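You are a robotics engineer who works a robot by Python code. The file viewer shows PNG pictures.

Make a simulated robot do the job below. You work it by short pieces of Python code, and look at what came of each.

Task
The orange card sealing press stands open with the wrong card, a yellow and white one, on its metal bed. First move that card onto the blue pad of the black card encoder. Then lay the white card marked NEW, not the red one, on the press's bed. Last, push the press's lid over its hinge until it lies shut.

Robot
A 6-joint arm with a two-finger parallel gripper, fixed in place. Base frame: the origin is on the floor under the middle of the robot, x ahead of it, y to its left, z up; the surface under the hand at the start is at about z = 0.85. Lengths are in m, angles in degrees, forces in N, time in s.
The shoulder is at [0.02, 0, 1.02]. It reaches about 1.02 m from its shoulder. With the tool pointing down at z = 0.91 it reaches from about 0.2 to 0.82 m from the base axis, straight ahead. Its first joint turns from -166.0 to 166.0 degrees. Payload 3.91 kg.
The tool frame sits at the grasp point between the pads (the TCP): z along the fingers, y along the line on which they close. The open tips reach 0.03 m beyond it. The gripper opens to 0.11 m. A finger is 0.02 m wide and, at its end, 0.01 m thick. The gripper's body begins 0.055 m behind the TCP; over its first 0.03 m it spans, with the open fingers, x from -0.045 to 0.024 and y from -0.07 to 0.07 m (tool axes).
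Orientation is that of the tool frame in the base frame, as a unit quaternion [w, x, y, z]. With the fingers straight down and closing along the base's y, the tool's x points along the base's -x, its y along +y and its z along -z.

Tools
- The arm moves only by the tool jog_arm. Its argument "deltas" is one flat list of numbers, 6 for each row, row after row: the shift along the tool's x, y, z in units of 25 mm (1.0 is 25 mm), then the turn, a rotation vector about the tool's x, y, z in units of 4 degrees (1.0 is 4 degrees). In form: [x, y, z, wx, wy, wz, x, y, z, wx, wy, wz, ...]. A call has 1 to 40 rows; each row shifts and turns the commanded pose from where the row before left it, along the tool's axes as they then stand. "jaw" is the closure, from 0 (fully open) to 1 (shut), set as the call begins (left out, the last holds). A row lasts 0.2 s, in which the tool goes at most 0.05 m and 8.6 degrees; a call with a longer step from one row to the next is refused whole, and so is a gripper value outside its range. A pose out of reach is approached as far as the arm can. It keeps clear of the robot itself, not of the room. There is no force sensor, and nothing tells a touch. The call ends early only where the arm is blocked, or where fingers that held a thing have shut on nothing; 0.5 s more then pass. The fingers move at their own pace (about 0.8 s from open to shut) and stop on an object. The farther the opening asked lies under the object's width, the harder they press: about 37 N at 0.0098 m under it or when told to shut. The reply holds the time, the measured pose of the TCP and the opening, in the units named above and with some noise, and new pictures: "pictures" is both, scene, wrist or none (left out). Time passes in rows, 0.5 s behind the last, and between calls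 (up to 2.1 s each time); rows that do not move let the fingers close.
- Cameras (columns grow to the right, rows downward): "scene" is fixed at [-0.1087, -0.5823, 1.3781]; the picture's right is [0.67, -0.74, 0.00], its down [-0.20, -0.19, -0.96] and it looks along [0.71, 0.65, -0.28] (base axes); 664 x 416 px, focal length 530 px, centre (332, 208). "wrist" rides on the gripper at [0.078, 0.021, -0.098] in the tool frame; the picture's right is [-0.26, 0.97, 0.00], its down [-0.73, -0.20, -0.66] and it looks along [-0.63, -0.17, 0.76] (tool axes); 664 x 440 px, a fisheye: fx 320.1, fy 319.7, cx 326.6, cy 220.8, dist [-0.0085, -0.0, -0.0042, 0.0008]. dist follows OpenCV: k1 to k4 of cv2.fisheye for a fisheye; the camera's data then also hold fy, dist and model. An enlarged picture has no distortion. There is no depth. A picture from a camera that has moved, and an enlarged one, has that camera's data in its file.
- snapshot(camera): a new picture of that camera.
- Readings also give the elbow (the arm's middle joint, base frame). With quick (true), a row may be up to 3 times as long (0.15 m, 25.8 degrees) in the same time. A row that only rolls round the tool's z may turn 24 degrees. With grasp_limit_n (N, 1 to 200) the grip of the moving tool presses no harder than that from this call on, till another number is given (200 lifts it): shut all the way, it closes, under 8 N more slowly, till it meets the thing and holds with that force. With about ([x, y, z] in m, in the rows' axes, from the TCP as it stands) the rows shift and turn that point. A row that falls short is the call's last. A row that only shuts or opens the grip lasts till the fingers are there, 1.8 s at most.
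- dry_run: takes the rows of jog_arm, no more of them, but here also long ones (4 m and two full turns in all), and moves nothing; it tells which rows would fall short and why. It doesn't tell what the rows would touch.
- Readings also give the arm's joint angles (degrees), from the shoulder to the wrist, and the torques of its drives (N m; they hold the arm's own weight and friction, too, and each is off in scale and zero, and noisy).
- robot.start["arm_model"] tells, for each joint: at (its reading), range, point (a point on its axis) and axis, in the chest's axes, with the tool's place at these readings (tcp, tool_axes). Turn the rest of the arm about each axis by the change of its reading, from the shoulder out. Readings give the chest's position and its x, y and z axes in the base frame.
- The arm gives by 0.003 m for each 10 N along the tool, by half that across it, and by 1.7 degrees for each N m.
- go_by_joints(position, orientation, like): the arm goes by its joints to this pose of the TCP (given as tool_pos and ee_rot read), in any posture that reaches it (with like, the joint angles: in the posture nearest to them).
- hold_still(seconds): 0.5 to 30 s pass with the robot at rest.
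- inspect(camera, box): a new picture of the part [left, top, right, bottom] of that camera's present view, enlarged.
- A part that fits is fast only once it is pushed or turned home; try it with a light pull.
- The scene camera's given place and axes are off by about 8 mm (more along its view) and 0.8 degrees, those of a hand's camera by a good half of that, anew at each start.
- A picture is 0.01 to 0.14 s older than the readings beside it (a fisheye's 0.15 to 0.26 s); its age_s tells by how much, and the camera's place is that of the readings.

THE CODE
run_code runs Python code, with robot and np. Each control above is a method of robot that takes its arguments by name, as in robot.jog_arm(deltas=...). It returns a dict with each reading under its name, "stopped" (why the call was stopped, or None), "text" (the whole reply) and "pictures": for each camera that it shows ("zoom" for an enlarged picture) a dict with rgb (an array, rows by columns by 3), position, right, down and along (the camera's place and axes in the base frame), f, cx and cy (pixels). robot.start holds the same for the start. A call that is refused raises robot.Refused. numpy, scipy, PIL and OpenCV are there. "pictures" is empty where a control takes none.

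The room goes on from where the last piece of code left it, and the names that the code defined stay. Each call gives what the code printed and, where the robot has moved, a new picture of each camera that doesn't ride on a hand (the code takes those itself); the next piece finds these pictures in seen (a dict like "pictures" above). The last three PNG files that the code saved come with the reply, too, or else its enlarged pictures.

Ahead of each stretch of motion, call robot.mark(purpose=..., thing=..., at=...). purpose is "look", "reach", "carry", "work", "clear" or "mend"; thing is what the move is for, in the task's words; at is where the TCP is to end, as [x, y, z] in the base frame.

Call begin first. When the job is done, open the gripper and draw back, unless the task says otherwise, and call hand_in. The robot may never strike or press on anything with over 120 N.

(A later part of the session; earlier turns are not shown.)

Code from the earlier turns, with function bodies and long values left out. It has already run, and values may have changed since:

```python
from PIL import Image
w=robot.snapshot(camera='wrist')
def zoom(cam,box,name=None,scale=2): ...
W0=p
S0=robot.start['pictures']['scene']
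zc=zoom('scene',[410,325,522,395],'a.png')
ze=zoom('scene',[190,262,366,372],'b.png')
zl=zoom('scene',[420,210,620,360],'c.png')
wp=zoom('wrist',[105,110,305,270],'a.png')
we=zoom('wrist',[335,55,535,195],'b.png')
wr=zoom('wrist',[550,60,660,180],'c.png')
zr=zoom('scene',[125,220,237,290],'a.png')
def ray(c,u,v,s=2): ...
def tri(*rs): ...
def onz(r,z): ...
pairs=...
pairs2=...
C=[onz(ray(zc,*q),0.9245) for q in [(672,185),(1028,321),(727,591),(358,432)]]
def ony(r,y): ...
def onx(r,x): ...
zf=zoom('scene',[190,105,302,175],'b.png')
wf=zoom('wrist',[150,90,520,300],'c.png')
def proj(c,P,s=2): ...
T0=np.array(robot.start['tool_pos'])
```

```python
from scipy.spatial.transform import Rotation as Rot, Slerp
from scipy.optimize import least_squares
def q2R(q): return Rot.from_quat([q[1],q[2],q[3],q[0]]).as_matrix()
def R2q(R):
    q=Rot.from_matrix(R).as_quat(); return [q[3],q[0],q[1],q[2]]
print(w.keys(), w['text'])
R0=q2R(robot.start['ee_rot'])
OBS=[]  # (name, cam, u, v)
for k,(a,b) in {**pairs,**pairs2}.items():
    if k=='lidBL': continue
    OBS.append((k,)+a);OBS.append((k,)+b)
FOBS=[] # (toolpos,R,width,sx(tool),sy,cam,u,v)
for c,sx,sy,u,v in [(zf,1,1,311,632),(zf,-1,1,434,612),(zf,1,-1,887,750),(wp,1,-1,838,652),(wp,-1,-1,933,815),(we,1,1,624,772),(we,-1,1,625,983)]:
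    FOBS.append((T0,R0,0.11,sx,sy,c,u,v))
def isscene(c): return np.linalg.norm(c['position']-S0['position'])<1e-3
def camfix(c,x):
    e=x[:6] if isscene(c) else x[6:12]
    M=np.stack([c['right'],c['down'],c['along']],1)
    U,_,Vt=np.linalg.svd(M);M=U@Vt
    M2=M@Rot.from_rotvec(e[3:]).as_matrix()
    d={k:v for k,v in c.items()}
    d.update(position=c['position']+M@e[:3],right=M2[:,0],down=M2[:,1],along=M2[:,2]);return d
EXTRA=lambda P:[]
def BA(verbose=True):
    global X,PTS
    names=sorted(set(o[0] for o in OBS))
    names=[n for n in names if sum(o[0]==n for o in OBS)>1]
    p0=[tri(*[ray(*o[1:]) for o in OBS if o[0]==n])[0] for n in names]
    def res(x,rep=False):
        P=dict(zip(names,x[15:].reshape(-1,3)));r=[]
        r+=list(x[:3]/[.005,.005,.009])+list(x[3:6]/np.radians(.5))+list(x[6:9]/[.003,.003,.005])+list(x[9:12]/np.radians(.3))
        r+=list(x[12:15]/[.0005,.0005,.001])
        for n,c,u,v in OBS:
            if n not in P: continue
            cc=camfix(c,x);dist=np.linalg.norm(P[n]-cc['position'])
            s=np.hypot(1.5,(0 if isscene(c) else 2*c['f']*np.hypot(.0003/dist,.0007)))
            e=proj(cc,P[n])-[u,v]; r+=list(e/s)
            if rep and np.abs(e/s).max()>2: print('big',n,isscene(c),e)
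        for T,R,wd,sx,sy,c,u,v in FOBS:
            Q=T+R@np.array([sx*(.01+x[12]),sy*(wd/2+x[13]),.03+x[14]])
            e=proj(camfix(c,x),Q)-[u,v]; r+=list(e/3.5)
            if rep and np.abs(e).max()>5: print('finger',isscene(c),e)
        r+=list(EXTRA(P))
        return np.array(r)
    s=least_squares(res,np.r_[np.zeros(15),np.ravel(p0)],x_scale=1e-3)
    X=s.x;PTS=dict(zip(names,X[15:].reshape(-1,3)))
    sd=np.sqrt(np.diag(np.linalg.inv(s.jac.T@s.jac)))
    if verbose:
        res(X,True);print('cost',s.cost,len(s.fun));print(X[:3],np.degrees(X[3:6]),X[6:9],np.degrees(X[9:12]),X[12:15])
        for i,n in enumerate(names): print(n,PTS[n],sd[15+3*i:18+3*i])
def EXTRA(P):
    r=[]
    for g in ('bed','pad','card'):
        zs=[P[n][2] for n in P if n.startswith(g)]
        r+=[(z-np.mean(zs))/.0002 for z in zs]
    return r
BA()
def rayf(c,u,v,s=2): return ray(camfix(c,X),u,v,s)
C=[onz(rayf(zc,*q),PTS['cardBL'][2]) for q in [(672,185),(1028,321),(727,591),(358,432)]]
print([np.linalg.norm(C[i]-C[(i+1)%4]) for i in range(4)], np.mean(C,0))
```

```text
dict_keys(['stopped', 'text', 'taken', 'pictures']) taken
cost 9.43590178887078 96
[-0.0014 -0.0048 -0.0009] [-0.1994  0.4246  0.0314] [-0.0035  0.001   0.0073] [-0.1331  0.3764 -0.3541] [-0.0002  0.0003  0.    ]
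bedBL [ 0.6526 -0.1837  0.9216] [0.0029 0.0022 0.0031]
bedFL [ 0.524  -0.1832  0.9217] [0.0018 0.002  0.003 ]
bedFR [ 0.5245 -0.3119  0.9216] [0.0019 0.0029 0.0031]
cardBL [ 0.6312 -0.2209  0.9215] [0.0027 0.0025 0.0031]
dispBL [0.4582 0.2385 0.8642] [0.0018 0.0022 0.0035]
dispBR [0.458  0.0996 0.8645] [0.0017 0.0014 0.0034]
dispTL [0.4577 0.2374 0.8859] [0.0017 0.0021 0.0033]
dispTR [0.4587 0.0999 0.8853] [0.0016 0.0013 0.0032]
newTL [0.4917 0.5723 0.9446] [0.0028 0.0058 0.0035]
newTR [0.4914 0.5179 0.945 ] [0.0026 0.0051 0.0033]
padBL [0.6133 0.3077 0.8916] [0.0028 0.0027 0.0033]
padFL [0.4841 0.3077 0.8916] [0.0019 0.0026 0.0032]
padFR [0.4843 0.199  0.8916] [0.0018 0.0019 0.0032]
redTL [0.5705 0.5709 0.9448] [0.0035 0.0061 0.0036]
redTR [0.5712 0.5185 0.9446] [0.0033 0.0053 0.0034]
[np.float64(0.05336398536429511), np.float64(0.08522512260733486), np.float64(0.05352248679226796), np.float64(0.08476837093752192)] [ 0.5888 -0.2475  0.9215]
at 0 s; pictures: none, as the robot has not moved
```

```python
from scipy.interpolate import CubicSpline, PchipInterpolator
RD=np.array([[-1.,0,0],[0,1,0],[0,0,-1]])
CP=np.array([0.3683,0.0179,1.2622]);CR=RD.copy()
LOG=[]
def rows_from(poses,p=None,R=None):
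    p=CP if p is None else p;R=CR if R is None else R;out=[]
    for p2,R2 in poses:
        out+=list(R.T@(np.array(p2)-p)/.025)+list(np.degrees(Rot.from_matrix(R.T@R2).as_rotvec())/4)
        p,R=np.array(p2),R2
    return [float(a) for a in out]
def timed(fn,v=.04,w=7.5,ease=True,nmin=1):
    ss=np.linspace(0,1,401);ps=[fn(s) for s in ss]
    c=[0]
    for a,b in zip(ps,ps[1:]):
        c.append(c[-1]+max(np.linalg.norm(b[0]-a[0])/v,np.degrees(Rot.from_matrix(a[1].T@b[1]).magnitude())/w,1e-9))
    L=c[-1];n=max(nmin,int(np.ceil(L)))
    while True:
        k=np.arange(n);sp=np.minimum(1,np.minimum((k+1)/2.5,(n-k)/3.)) if ease else np.ones(n)
        if sp.sum()>=L: break
        n+=1
    return [fn(s) for s in np.interp(np.cumsum(sp)/sp.sum()*L,c,ss)]
def bez(pts,s):
    pts=[np.array(q,float) for q in pts]
    while len(pts)>1: pts=[a*(1-s)+b*s for a,b in zip(pts,pts[1:])]
    return pts[0]
def path(ctrl,R=None,**k):
    R=CR if R is None else R;sl=Slerp([0,1],Rot.from_matrix([CR,R]));pts=[CP.copy()]+list(ctrl)
    return timed(lambda s:(bez(pts,s),sl(min(1,max(0,s))).as_matrix()),**k)
def show(r):
    print('t',r['time'],'stop',r['stopped'],'pos',r['tool_pos'],'err mm',(np.array(r['tool_pos'])-CP)*1e3,'rot err',np.degrees(Rot.from_matrix(q2R(r['ee_rot'])@CR.T).as_rotvec()).round(2),'w',r['width'])
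    print('  q',r['joint angles'],'tau',r['joint torques'])
def run(poses,**k):
    global CP,CR,last
    r=robot.jog_arm(deltas=rows_from(poses),**k)
    CP,CR=np.array(poses[-1][0]),poses[-1][1];last=r;LOG.append((CP,CR,r));show(r);return r
tg=[0.572,-0.2475,1.0]
ps=path([[0.47,-0.17,1.2],[0.565,-0.2475,1.12],tg],RD)
print(len(ps),robot.dry_run(deltas=rows_from(ps))['text'])
robot.mark(purpose='reach',thing='yellow and white card',at=[0.58,-0.2475,0.95])
r=run(ps,jaw=0.345,pictures='wrist')
Image.fromarray(r['pictures']['wrist']['rgb']).resize((1328,880),Image.BICUBIC).save('a.png')
```

```text
14 every row is in reach
t 3.2 stop None pos [0.5728, -0.2489, 0.9992] err mm [ 0.8 -1.4 -0.8] rot err [0. 0. 0.] w 0.072
  q [24.2, 38.6, 0.0, 71.2, 0.1, 70.3, -24.2] tau [-0.35, -21.39, -0.71, -6.7, -0.04, -0.07, 0.02]
at 3 s; pictures: scene, a.png
```

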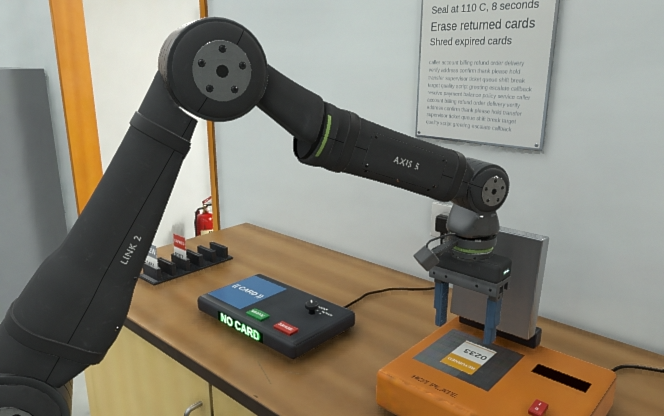

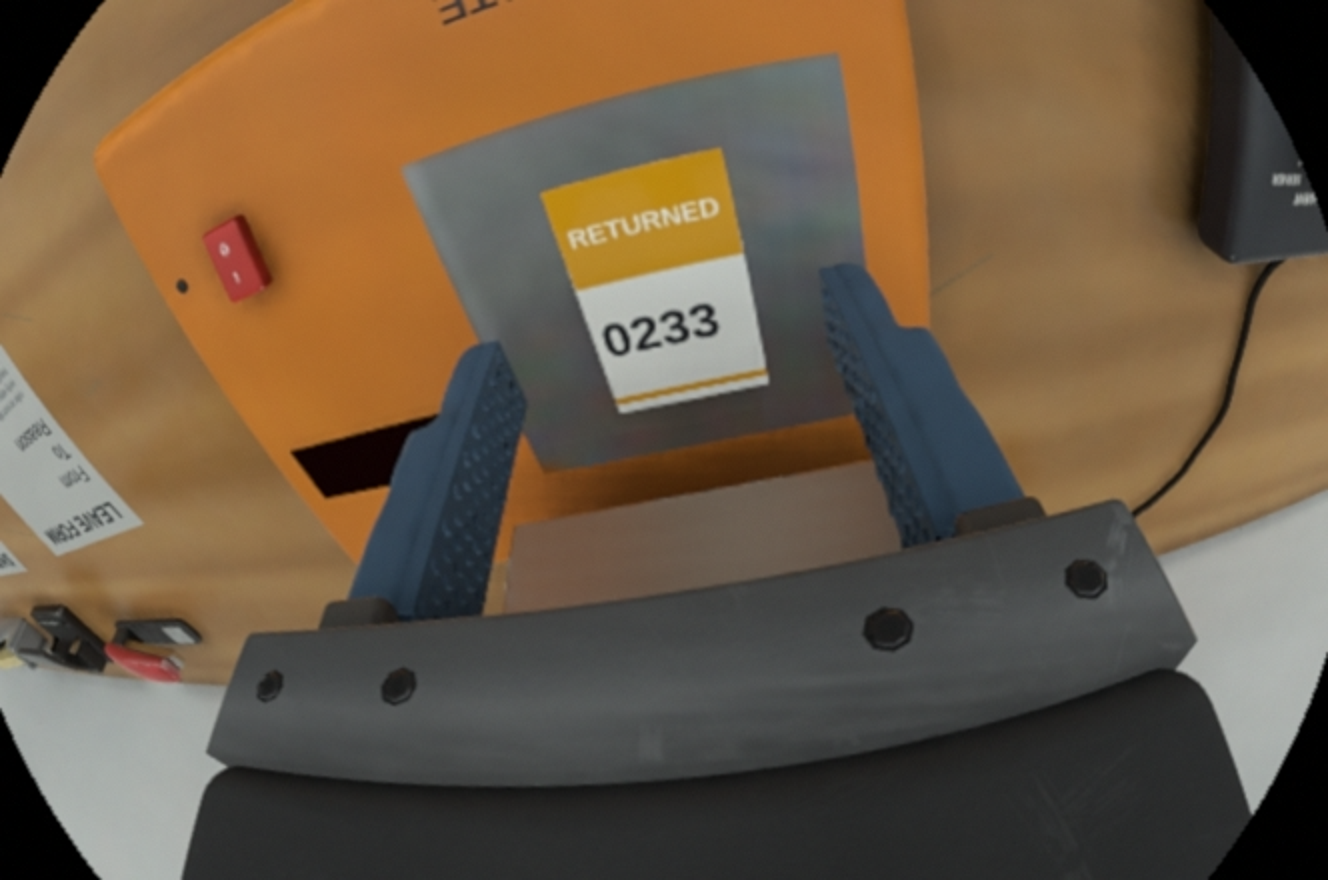

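```python
w1=zoom('wrist',[190,20,450,275],'a.png')
s1=zoom('scene',[405,295,545,395],'b.png')
print({a:b for a,b in w1.items() if a!='rgb'}); print({a:b for a,b in r['pictures']['wrist'].items() if a!='rgb'})
print(R0.T@(W0['position']-T0))
for n in ('bedFL','bedFR','bedBL','cardBL'): print(n,proj(camfix(w1,X),PTS[n]))
```

```text
{'position': array([ 0.4958, -0.2257,  1.0949]), 'right': array([0.2598, 0.9657, 0.0011]), 'down': array([ 0.7292, -0.1969,  0.6552]), 'along': array([ 0.633 , -0.1694, -0.7554]), 'f': 653.3, 'cx': 351.3, 'cy': 530.9, 'age_s': 0.231}
{'position': array([ 0.4958, -0.2257,  1.0949]), 'right': array([0.2598, 0.9657, 0.0011]), 'down': array([ 0.7292, -0.1969,  0.6552]), 'along': array([ 0.633 , -0.1694, -0.7554]), 'f': 320.1, 'cx': 326.6, 'cy': 220.8, 'fy': 319.7, 'dist': array([-0.0085, -0.    , -0.0042,  0.0008]), 'model': 'fisheye', 'age_s': 0.231}
[ 0.0787  0.0212 -0.0967]
bedFL [1202.6749   66.1505]
bedFR [ 90.2055 411.2932]
bedBL [1205.6622 1010.3523]
cardBL [964.7394 955.1139]
at 3 s; pictures: a.png, b.png
```

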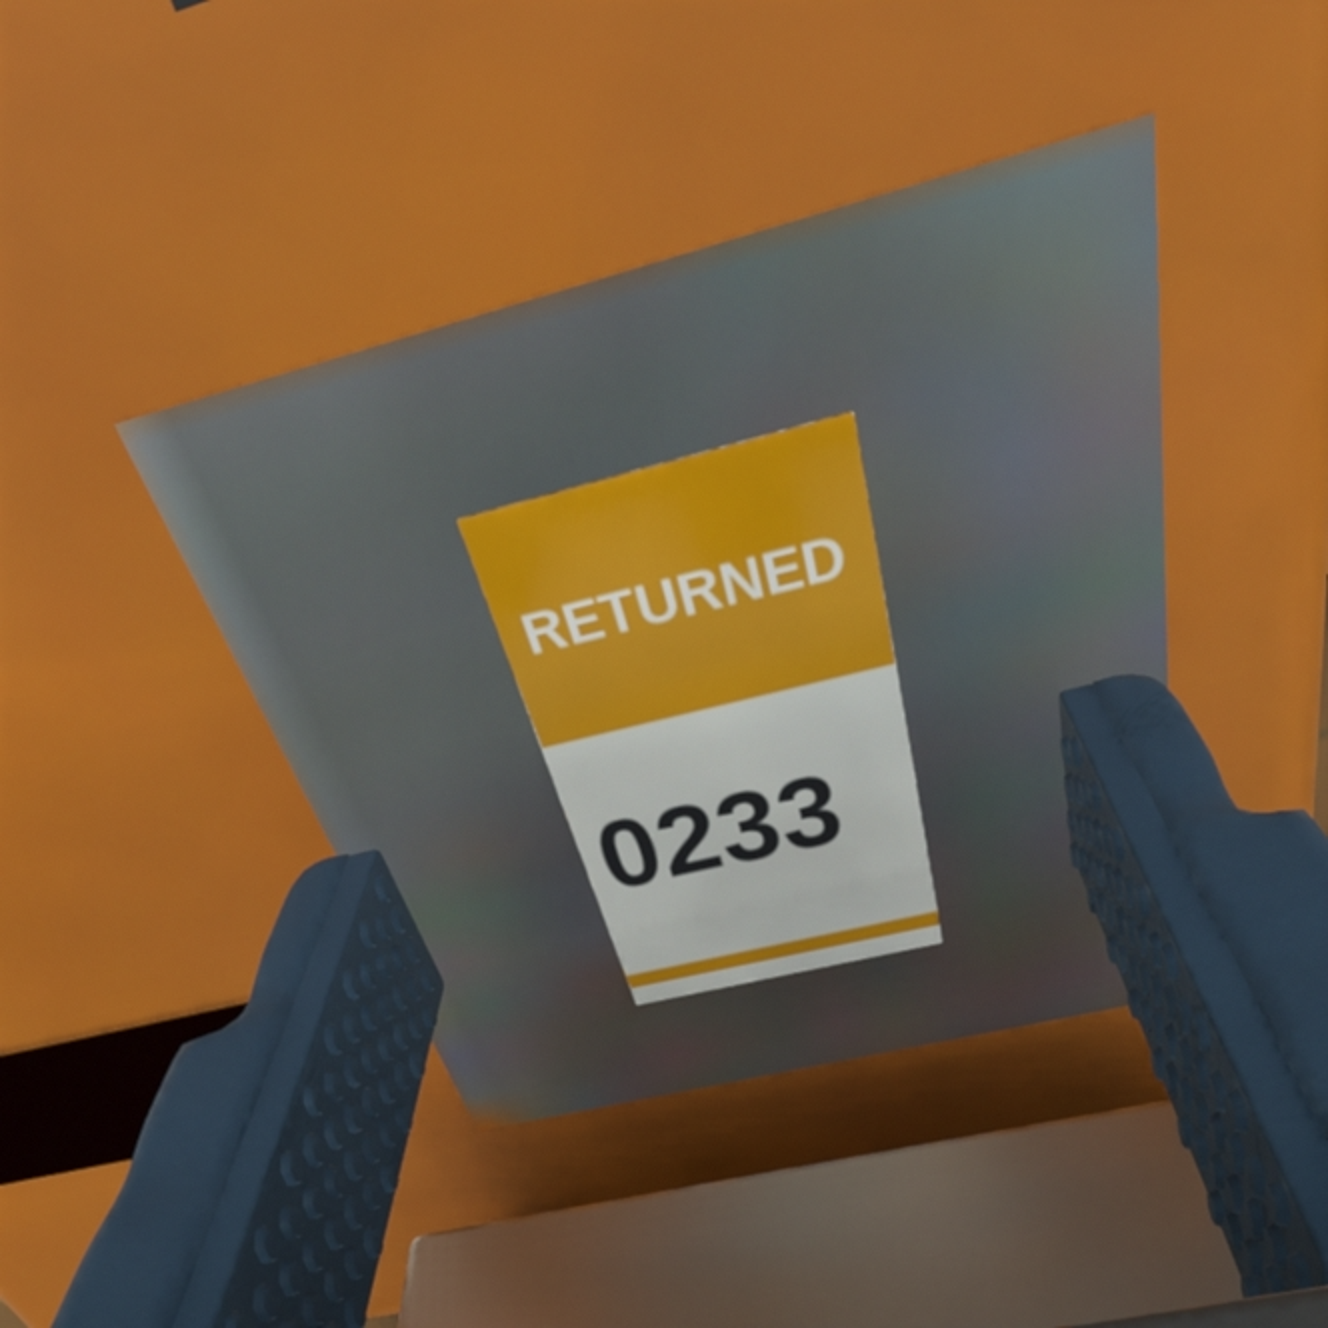

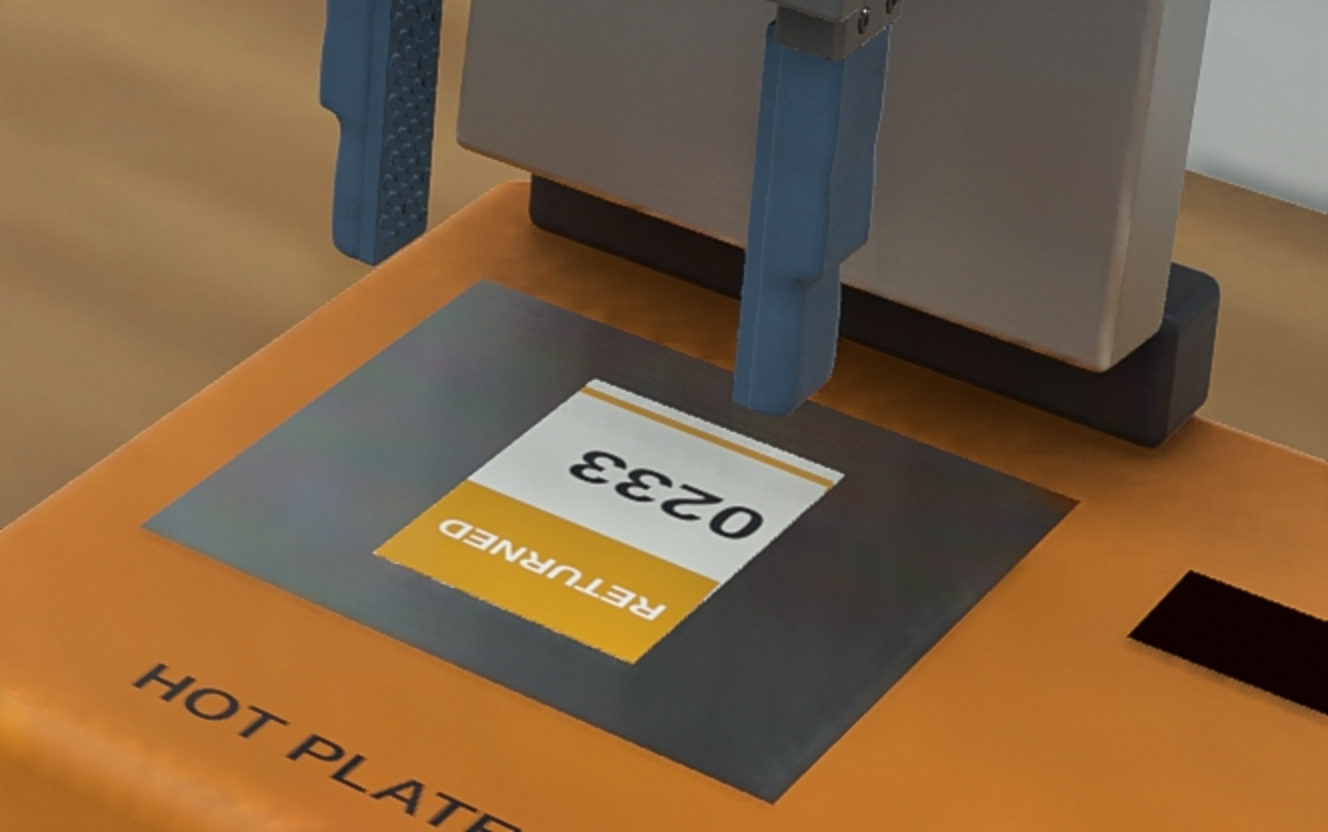

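```python
def orth(M):
    U,_,Vt=np.linalg.svd(M);return U@Vt
def cM(c): return orth(np.stack([c['right'],c['down'],c['along']],1))
MW=RD.T@cM(W0); PW=np.array([.078,.021,-.098])
VIEWS={}
def addview(k,r,cp,cr,cams):
    VIEWS[k]=dict(T=np.array(r['tool_pos']),R=q2R(r['ee_rot']),cp=np.array(cp),cr=cr,w=r['width'],cam=None)
    for c in cams:
        c['view']=k
        if not isscene(c): VIEWS[k]['cam']=c
addview(0,robot.start,[.3683,.0179,1.2622],RD,[wp,we,wr,wf,zf])
addview(1,r,CP,CR,[w1,s1])
FO=[(zf,1,1,311,632),(zf,-1,1,434,612),(zf,1,-1,887,750),(wp,1,-1,838,652),(wp,-1,-1,933,815),(we,1,1,624,772),(we,-1,1,625,983),
 (w1,1,-1,379,849),(w1,-1,-1,444,986),(w1,1,1,1059,691),(s1,1,1,374,266),(s1,1,-1,732,402)]
OBS+=[('bedFL',w1,1154,114),('bedFR',w1,115,426),('cardBL',w1,942,941),('cardBR',w1,637,1005),('cardFR',w1,457,520),('cardFL',w1,854,412),
('cardBR',zc,1028,321),('cardFR',zc,727,590),('cardFL',zc,358,431)]
def camx(c,x,V):
    d=dict(c)
    if isscene(c):
        M=cM(S0);pos=S0['position']+M@x[:3];M=M@Rot.from_rotvec(x[3:6]).as_matrix()
    else:
        T,R=V[c['view']];pos=T+R@(PW+x[6:9]);M=R@MW@Rot.from_rotvec(x[9:12]).as_matrix()
    d.update(position=pos,right=M[:,0],down=M[:,1],along=M[:,2]);return d
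def BA(only=None):
    global X,PTS,VP
    names=sorted(set(o[0] for o in OBS));names=[n for n in names if sum(o[0]==n for o in OBS)>1]
    p0=[tri(*[ray(*o[1:]) for o in OBS if o[0]==n])[0] for n in names];vk=list(VIEWS);o0=15+6*len(vk)
    def un(x):
        V={k:(VIEWS[k]['T']+x[15+6*i:18+6*i],Rot.from_rotvec(x[18+6*i:21+6*i]).as_matrix()@VIEWS[k]['R']) for i,k in enumerate(vk)}
        return V,dict(zip(names,x[o0:].reshape(-1,3)))
    def res(x,rep=False):
        V,P=un(x);r=[];cache={}
        def cx(c):
            if id(c) not in cache: cache[id(c)]=camx(c,x,V)
            return cache[id(c)]
        r+=list(x[:3]/[.005,.005,.009])+list(x[3:6]/np.radians(.6))+list(x[6:9]/.004)+list(x[9:12]/np.radians(.4))+list(x[12:15]/[.0005,.0005,.0007])
        for i,k in enumerate(vk):
            r+=list(x[15+6*i:18+6*i]/.0006)+list(x[18+6*i:21+6*i]/np.radians(.1))
        for n,c,u,v in OBS:
            if n not in P: continue
            e=proj(cx(c),P[n])-[u,v]; r+=list(e/1.5)
            if rep and np.abs(e).max()>3: print('big',n,c.get('view'),isscene(c),e)
        for c,sx,sy,u,v in FO:
            T,R=V[c['view']]
            Q=T+R@np.array([sx*(.01+x[12]),sy*(VIEWS[c['view']]['w']/2+x[13]),.03+x[14]])
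            e=proj(cx(c),Q)-[u,v]; r+=list(e/2.5)
            if rep and np.abs(e).max()>4: print('finger',c['view'],isscene(c),e)
        return np.array(r+list(EXTRA(P)))
    s=least_squares(res,np.r_[np.zeros(o0),np.ravel(p0)],x_scale=1e-3,max_nfev=15)
    X=s.x;VP,PTS=un(X);sd=np.sqrt(np.diag(np.linalg.inv(s.jac.T@s.jac)))
    res(X,True);print('cost',s.cost,len(s.fun)-len(X));print(X[:3],np.degrees(X[3:6]),X[6:9],np.degrees(X[9:12]),X[12:15])
    for i,k in enumerate(vk): print('view',k,X[15+6*i:18+6*i],np.degrees(X[18+6*i:21+6*i]))
    for i,n in enumerate(names):
        if only is None or n.startswith(only): print(n,PTS[n],sd[o0+3*i:o0+3+3*i])
def rayf(c,u,v,s=2): return ray(camx(c,X,VP),u,v,s)
BA()
C=[PTS['card'+k] for k in('BL','BR','FR','FL')]
print([np.linalg.norm(C[i]-C[(i+1)%4]) for i in range(4)], np.mean(C,0))
```

```text
big bedFL None True [4.1748 1.6235]
big bedFL 1 False [ 3.0342 -1.1338]
finger 0 True [-4.3713 -0.7951]
finger 0 True [2.7412 4.1932]
finger 0 False [4.5999 0.1685]
finger 0 False [-7.2128 -4.7152]
finger 1 True [ -0.25  -12.149]
finger 1 True [ 8.9101 -9.3485]
cost 80.55402077879036 58
[ 0.0046 -0.0042 -0.0096] [-0.2725  0.0957  0.129 ] [-0.0014 -0.0045  0.0014] [ 0.1108  0.4969 -0.4104] [0.0001 0.0018 0.0001]
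view 0 [-0.0001 -0.0006 -0.0005] [-0.0325  0.1232 -0.1012]
view 1 [0.0001 0.0007 0.0004] [-0.0251 -0.1391  0.0088]
bedBL [ 0.653  -0.186   0.9182] [0.001  0.0007 0.001 ]
bedFL [ 0.5237 -0.1866  0.9182] [0.0006 0.0006 0.001 ]
bedFR [ 0.5243 -0.3157  0.9181] [0.0007 0.0007 0.001 ]
cardBL [ 0.6304 -0.2242  0.9186] [0.0008 0.0007 0.001 ]
cardBR [ 0.6307 -0.2777  0.9185] [0.0008 0.0007 0.001 ]
cardFL [ 0.5456 -0.2243  0.9187] [0.0006 0.0006 0.001 ]
cardFR [ 0.5457 -0.2778  0.9185] [0.0007 0.0006 0.001 ]
dispBL [0.4573 0.2427 0.8589] [0.0012 0.0013 0.0014]
dispBR [0.457  0.1011 0.8597] [0.001  0.0009 0.0012]
dispTL [0.4569 0.2417 0.8808] [0.0012 0.0012 0.0014]
dispTR [0.4578 0.1014 0.8807] [0.001  0.0009 0.0012]
newTL [0.4926 0.5861 0.9387] [0.0023 0.0038 0.0021]
newTR [0.4921 0.5299 0.9394] [0.0021 0.0033 0.002 ]
padBL [0.6144 0.3134 0.8864] [0.0016 0.0015 0.0013]
padFL [0.4837 0.3136 0.8864] [0.0013 0.0014 0.0013]
padFR [0.4839 0.2027 0.8865] [0.0011 0.0011 0.0013]
redTL [0.5724 0.584  0.9391] [0.0027 0.0041 0.0023]
redTR [0.5729 0.53   0.939 ] [0.0025 0.0035 0.0021]
[np.float64(0.0535661399270579), np.float64(0.08497610526689953), np.float64(0.0534916824859096), np.float64(0.08480726934729764)] [ 0.5881 -0.251   0.9186]
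at 3 s; pictures: none, as the robot has not moved
```

```python
r=robot.hold_still(seconds=0.5);show(r)
w1b=zoom('wrist',[190,20,450,275],'a.png')
s1b=zoom('scene',[405,295,545,395],'b.png')
print({a:b for a,b in w1b.items() if a!='rgb'})
import cv2
def shift(a,b,u,v,h=20):
    u//=2;v//=2
    A=cv2.cvtColor(a['rgb'],cv2.COLOR_RGB2GRAY);B=cv2.cvtColor(b['rgb'],cv2.COLOR_RGB2GRAY)
    p1,st,er=cv2.calcOpticalFlowPyrLK(A,B,np.float32([[[u,v]]]),None,winSize=(21,21));return (p1[0,0]-[u,v])*2
print(shift(w1,w1b,942,941),shift(w1,w1b,457,520),shift(s1,s1b,732,402))
```

```text
t 3.7 stop None pos [0.5728, -0.2489, 0.9996] err mm [ 0.8 -1.4 -0.4] rot err [ 0.   -0.11  0.  ] w 0.072
  q [24.2, 38.5, 0.0, 71.2, 0.1, 70.3, -24.2] tau [-0.63, -21.26, -0.77, -6.84, -0.04, 0.02, 0.06]
{'position': array([ 0.4957, -0.2256,  1.0952]), 'right': array([0.2599, 0.9657, 0.001 ]), 'down': array([ 0.7289, -0.1968,  0.6558]), 'along': array([ 0.6335, -0.1697, -0.7549]), 'f': 653.3, 'cx': 351.3, 'cy': 530.9, 'age_s': 0.206}
[12.8833 24.043 ] [-3.7037 15.745 ] [-0.8787 -0.5071]
at 4 s; pictures: scene, a.png, b.png
```

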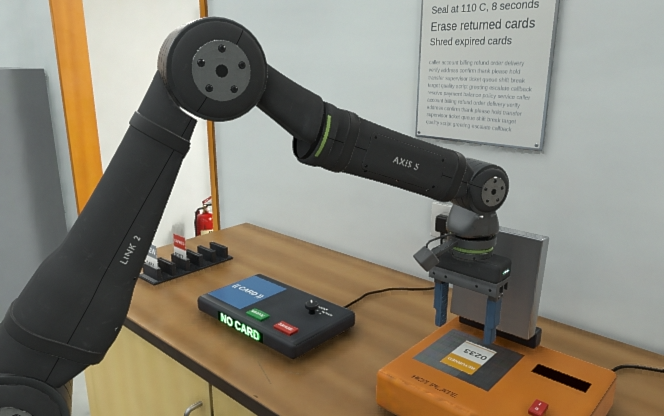

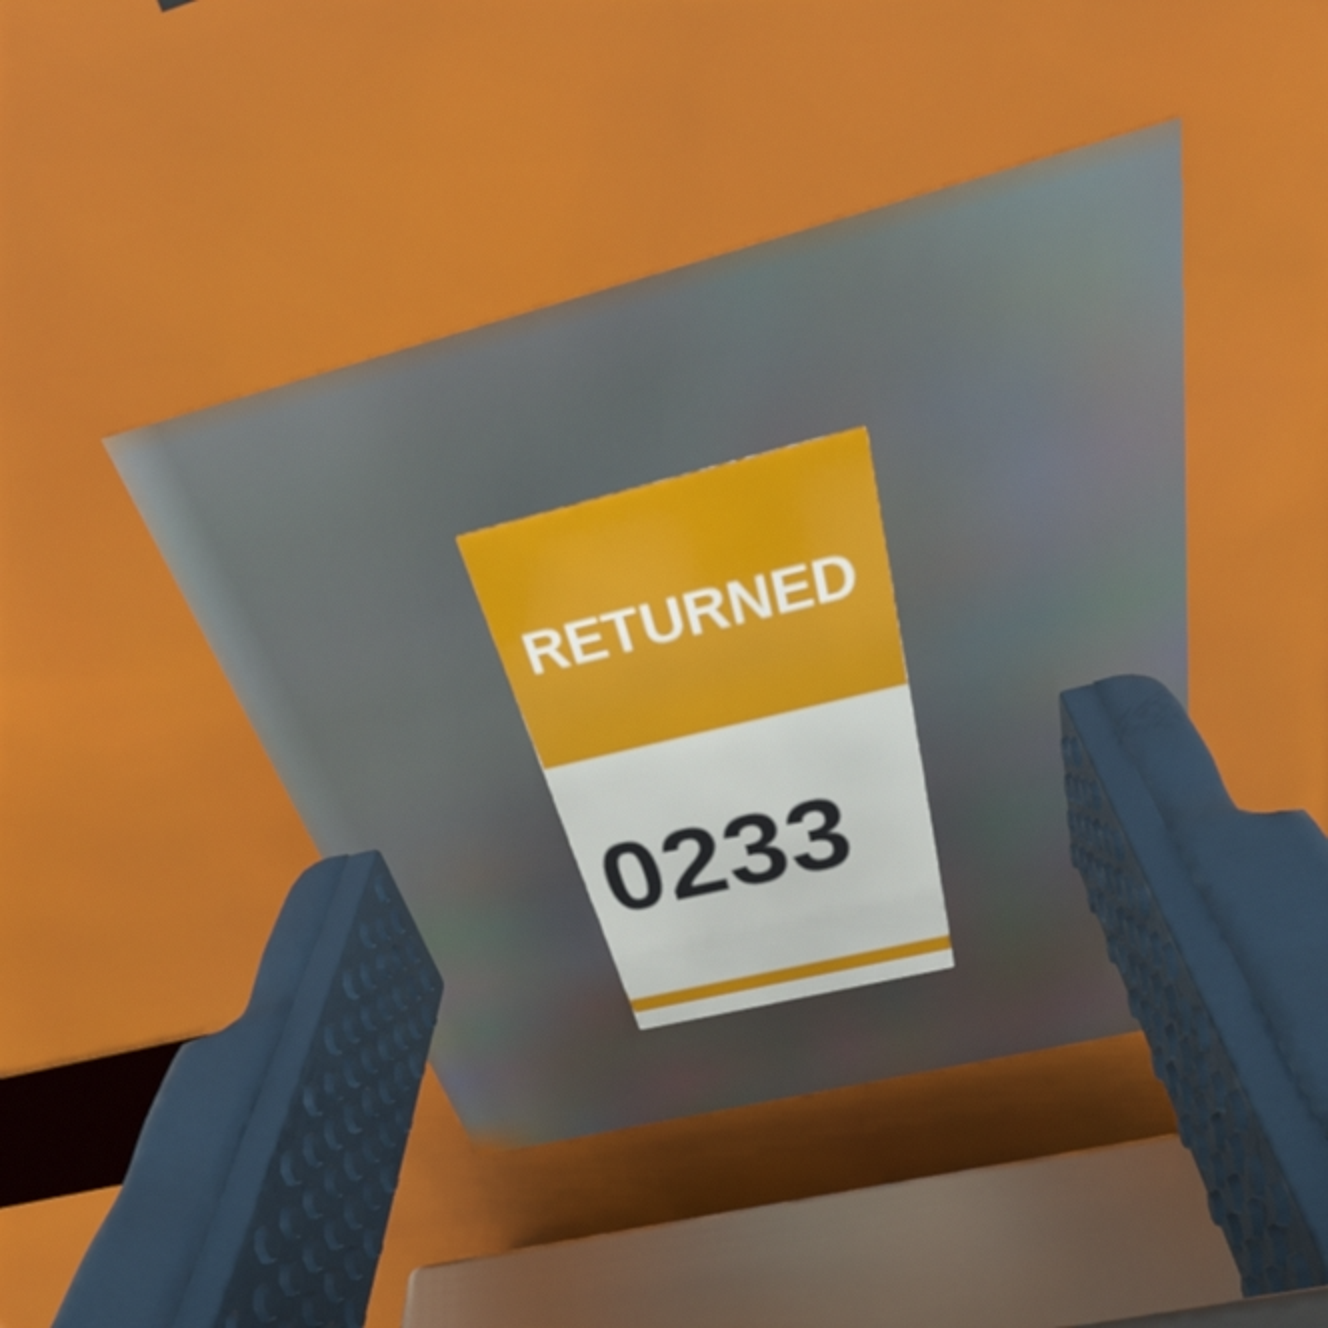

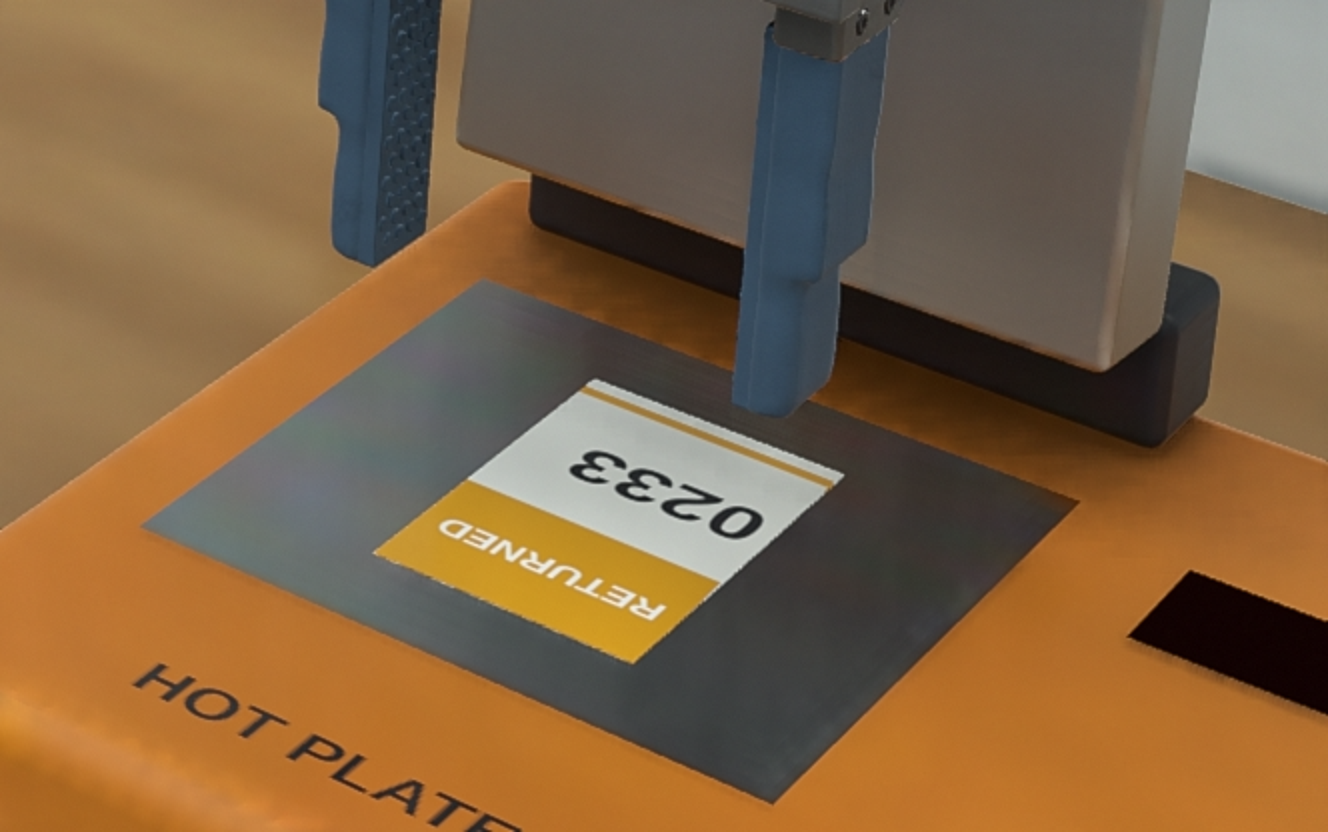

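```python
OBS=[o for o in OBS if o[1] is not w1]
addview(1,r,CP,CR,[w1b,s1b])
OBS+=[('bedFL',w1b,1181,117),('bedFR',w1b,102,439),('cardBL',w1b,954,965),('cardBR',w1b,640,1029),('cardFR',w1b,456,537),('cardFL',w1b,867,427)]
BA()
C=[PTS['card'+k] for k in('BL','BR','FR','FL')]
print([np.linalg.norm(C[i]-C[(i+1)%4]) for i in range(4)], np.mean(C,0))
print('lid BR',tri(rayf(w1b,412,1270),rayf(s1b,1104,372)))
print('lid BL',tri(rayf(wp,1087,968),rayf(zl,277,568)))
```

```text
finger 0 False [-3.6918 -4.1889]
cost 15.244331028429302 58
[-0.0006 -0.0041 -0.009 ] [-0.1714  0.4835 -0.0835] [-0.0029 -0.0043  0.005 ] [-0.1326  0.3437 -0.4048] [-0.0001  0.0007 -0.0001]
view 0 [-0.     -0.0003  0.0001] [-0.0385  0.0088 -0.0361]
view 1 [ 0.      0.0003 -0.0002] [ 0.0178 -0.0213  0.0152]
bedBL [ 0.6559 -0.1865  0.9195] [0.001  0.0007 0.001 ]
bedFL [ 0.5261 -0.186   0.9195] [0.0006 0.0006 0.001 ]
bedFR [ 0.5263 -0.3161  0.9195] [0.0007 0.0007 0.001 ]
cardBL [ 0.6341 -0.2241  0.9196] [0.0008 0.0007 0.001 ]
cardBR [ 0.6343 -0.2781  0.9196] [0.0009 0.0007 0.001 ]
cardFL [ 0.5485 -0.224   0.9196] [0.0006 0.0006 0.001 ]
cardFR [ 0.5483 -0.2779  0.9196] [0.0007 0.0006 0.001 ]
dispBL [0.4598 0.2396 0.8608] [0.0012 0.0013 0.0014]
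dispBR [0.4596 0.0995 0.8612] [0.001  0.0009 0.0012]
dispTL [0.4592 0.2385 0.8826] [0.0012 0.0012 0.0014]
dispTR [0.4602 0.0998 0.8822] [0.001  0.0009 0.0012]
newTL [0.4933 0.5762 0.9417] [0.0023 0.0037 0.0021]
newTR [0.493  0.5214 0.9422] [0.0021 0.0032 0.0019]
padBL [0.6161 0.3096 0.8885] [0.0016 0.0015 0.0013]
padFL [0.4857 0.3094 0.8885] [0.0013 0.0014 0.0013]
padFR [0.486  0.1998 0.8885] [0.0011 0.0011 0.0013]
redTL [0.5728 0.5747 0.9421] [0.0027 0.004  0.0022]
redTR [0.5735 0.5219 0.9419] [0.0025 0.0034 0.0021]
[np.float64(0.05394942857338167), np.float64(0.08596098698968002), np.float64(0.05396308432006199), np.float64(0.08565440548393559)] [ 0.5913 -0.251   0.9196]
lid BR (array([ 0.6488, -0.3204,  0.9524]), [0.0, 0.0])
lid BL (array([ 0.6479, -0.1826,  0.9527]), [0.0002, 0.0002])
at 4 s; pictures: none, as the robot has not moved
```

```python
robot.mark(purpose='reach',thing='yellow and white card',at=[0.586,-0.251,0.949])
ps=path([[0.585,-0.2498,0.975],[0.585,-0.2498,0.951]],RD,v=.018)+[(np.array([0.585,-0.2498,z]),RD) for z in (0.949,0.9476,0.9476)]
r=run(ps,pictures='none')
w2=zoom('wrist',[210,60,470,300],'a.png')
s2=zoom('scene',[410,325,522,395],'b.png')
```

```text
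t 5.4 stop None pos [0.5844, -0.2512, 0.9495] err mm [-0.6 -1.4  1.9] rot err [0. 0. 0.] w 0.0719
  q [24.0, 43.2, 0.0, 71.1, 0.0, 65.7, -23.9] tau [-1.28, -19.2, -0.55, -5.58, 0.28, -0.24, 0.03]
at 5 s; pictures: scene, a.png, b.png
```

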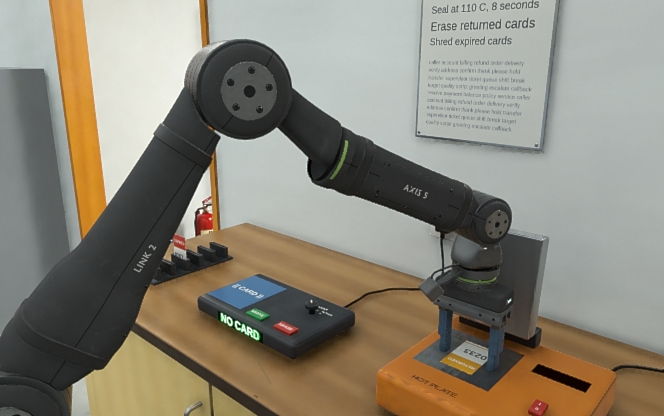

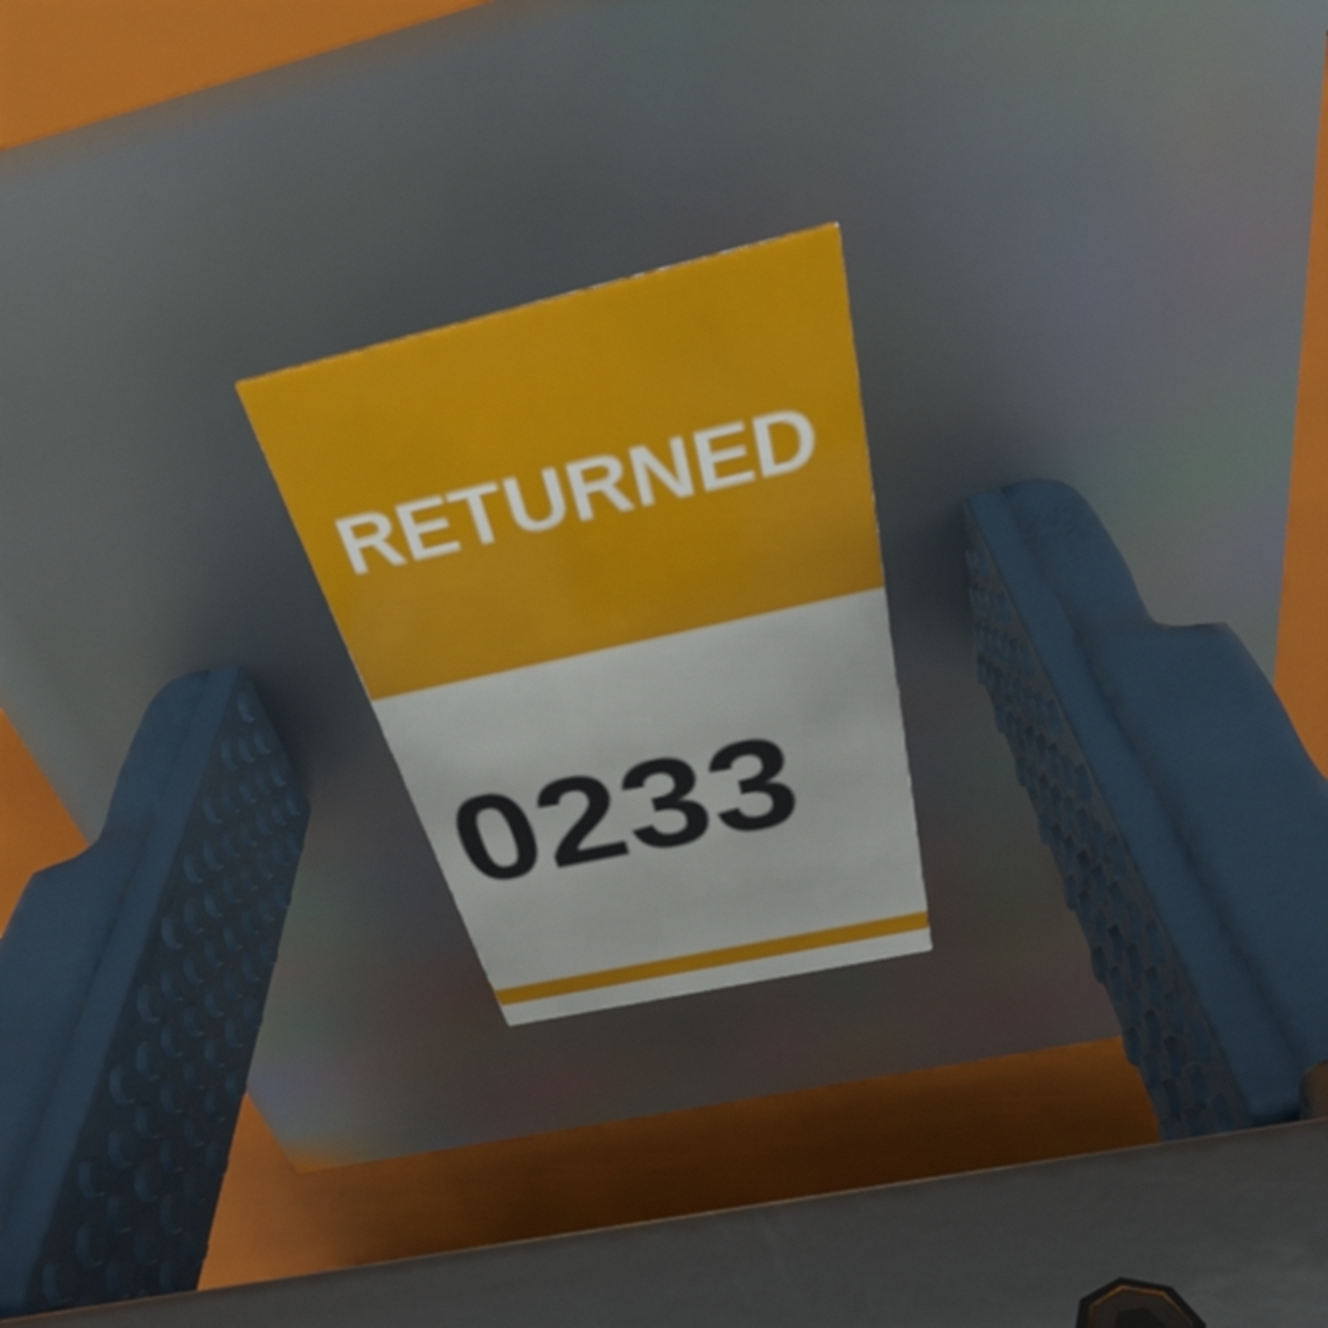

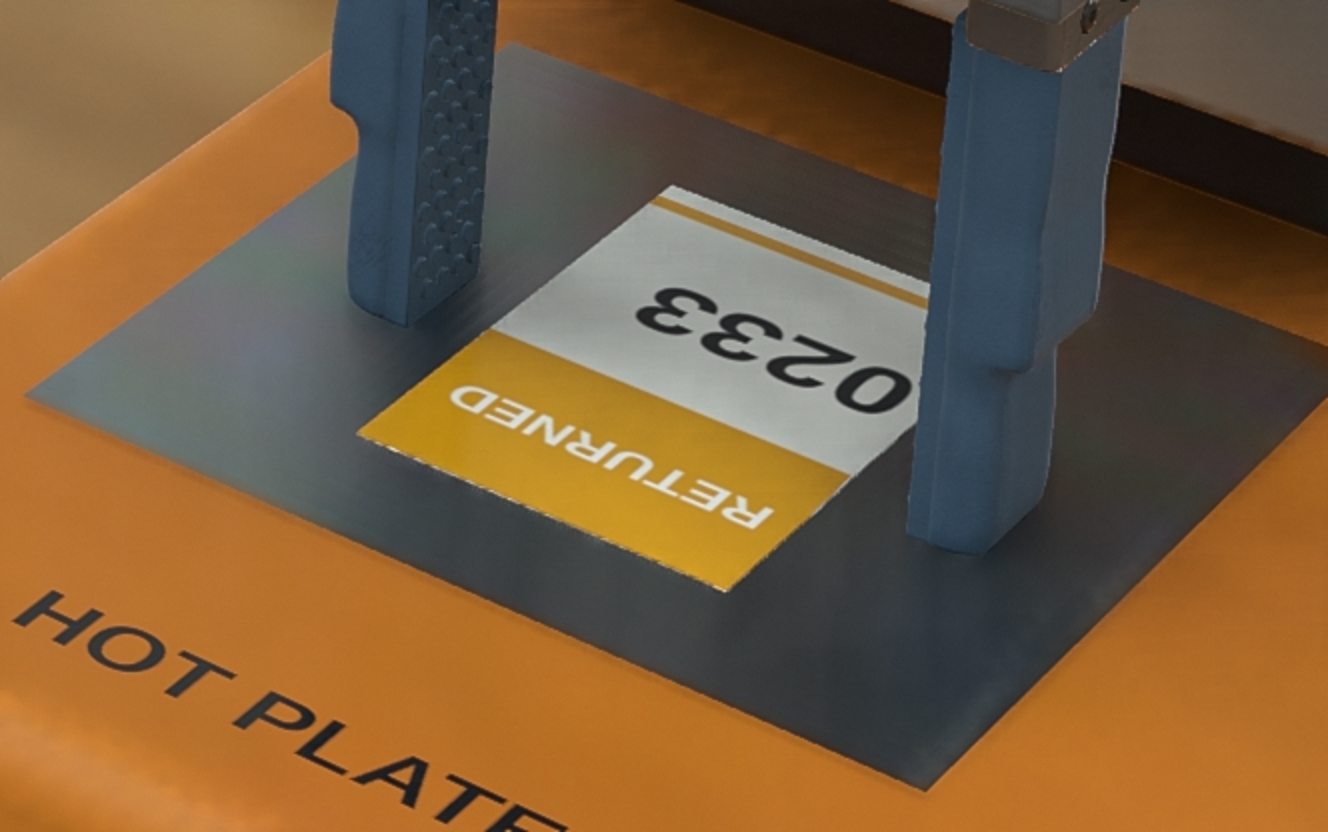

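```python
r=run([(CP,CR)]*3,jaw=0.555,pictures='none')
w3=zoom('wrist',[210,60,470,300],'a.png')
s3=zoom('scene',[410,325,522,395],'b.png')
```

```text
t 6.6 stop None pos [0.5854, -0.25, 0.9497] err mm [ 0.4 -0.2  2.1] rot err [0. 0. 0.] w 0.0532
  q [23.9, 43.2, 0.0, 71.1, 0.0, 65.7, -23.9] tau [-1.08, -19.41, -0.86, -5.24, 0.1, -0.29, 0.06]
at 7 s; pictures: scene, a.png, b.png
```

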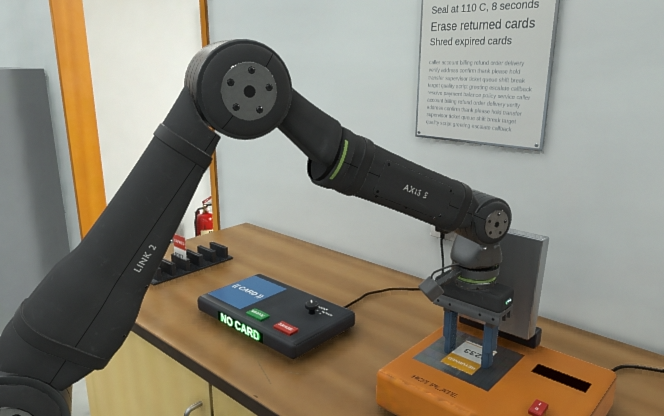

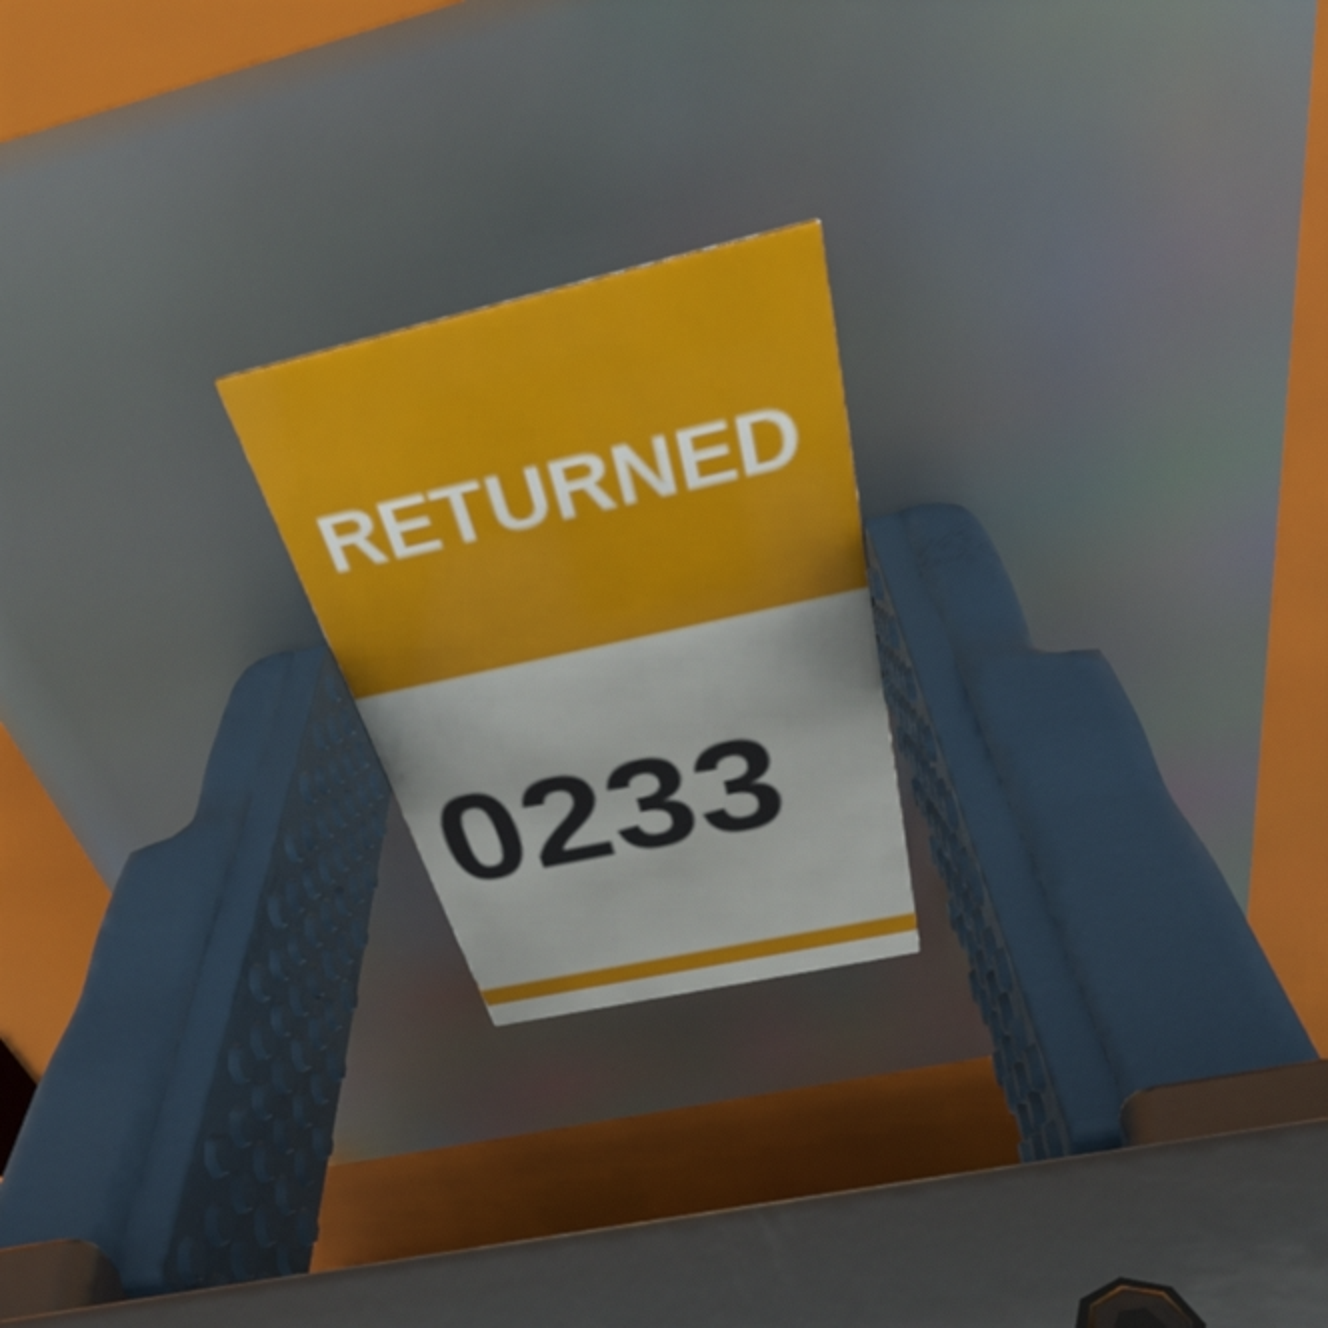

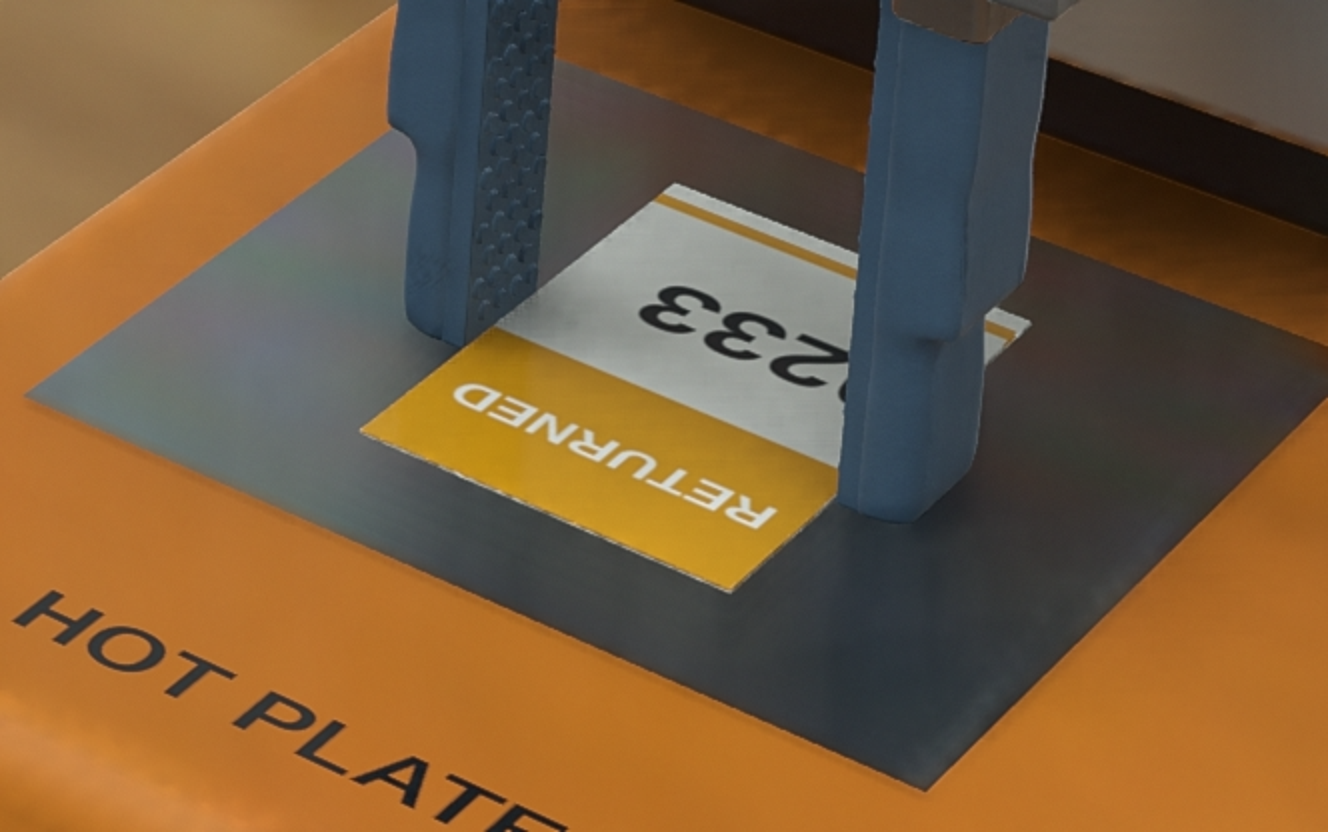

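```python
robot.mark(purpose='carry',thing='yellow and white card',at=[0.545,0.2546,0.919])
r=run(path([[0.585,-0.2498,0.965],[0.582,-0.245,0.975]],RD,v=.012),pictures='none')
if r['width']>0.0515 and not r['stopped']:
    ps=path([[0.565,-0.2,1.01],[0.545,0.15,1.0],[0.545,0.2546,1.0],[0.545,0.2546,0.95]],RD,v=.04)
    r=run(ps+[ps[-1]],pictures='wrist')
    Image.fromarray(r['pictures']['wrist']['rgb']).resize((1328,880),Image.BICUBIC).save('c.png')
    w4=zoom('wrist',[170,10,490,300],'a.png')
    s4=zoom('scene',[190,245,310,320],'b.png')
```

```text
t 7.9 stop None pos [0.5818, -0.2462, 0.9759] err mm [-0.2 -1.2  0.9] rot err [ 0.    0.   -0.11] w 0.053
  q [23.6, 41.1, 0.0, 70.8, 0.0, 68.1, -23.5] tau [-0.93, -21.48, -0.62, -6.32, 0.01, 0.08, 0.03]
t 11.3 stop None pos [0.5469, 0.2544, 0.9479] err mm [ 1.9 -0.2 -2.1] rot err [ 0.    0.   -0.11] w 0.053
  q [-25.9, 39.5, 0.0, 77.8, 0.0, 62.7, 25.9] tau [-0.37, -21.13, -0.47, -6.49, 0.06, -0.09, 0.02]
at 11 s; pictures: scene, c.png, a.png, b.png
```

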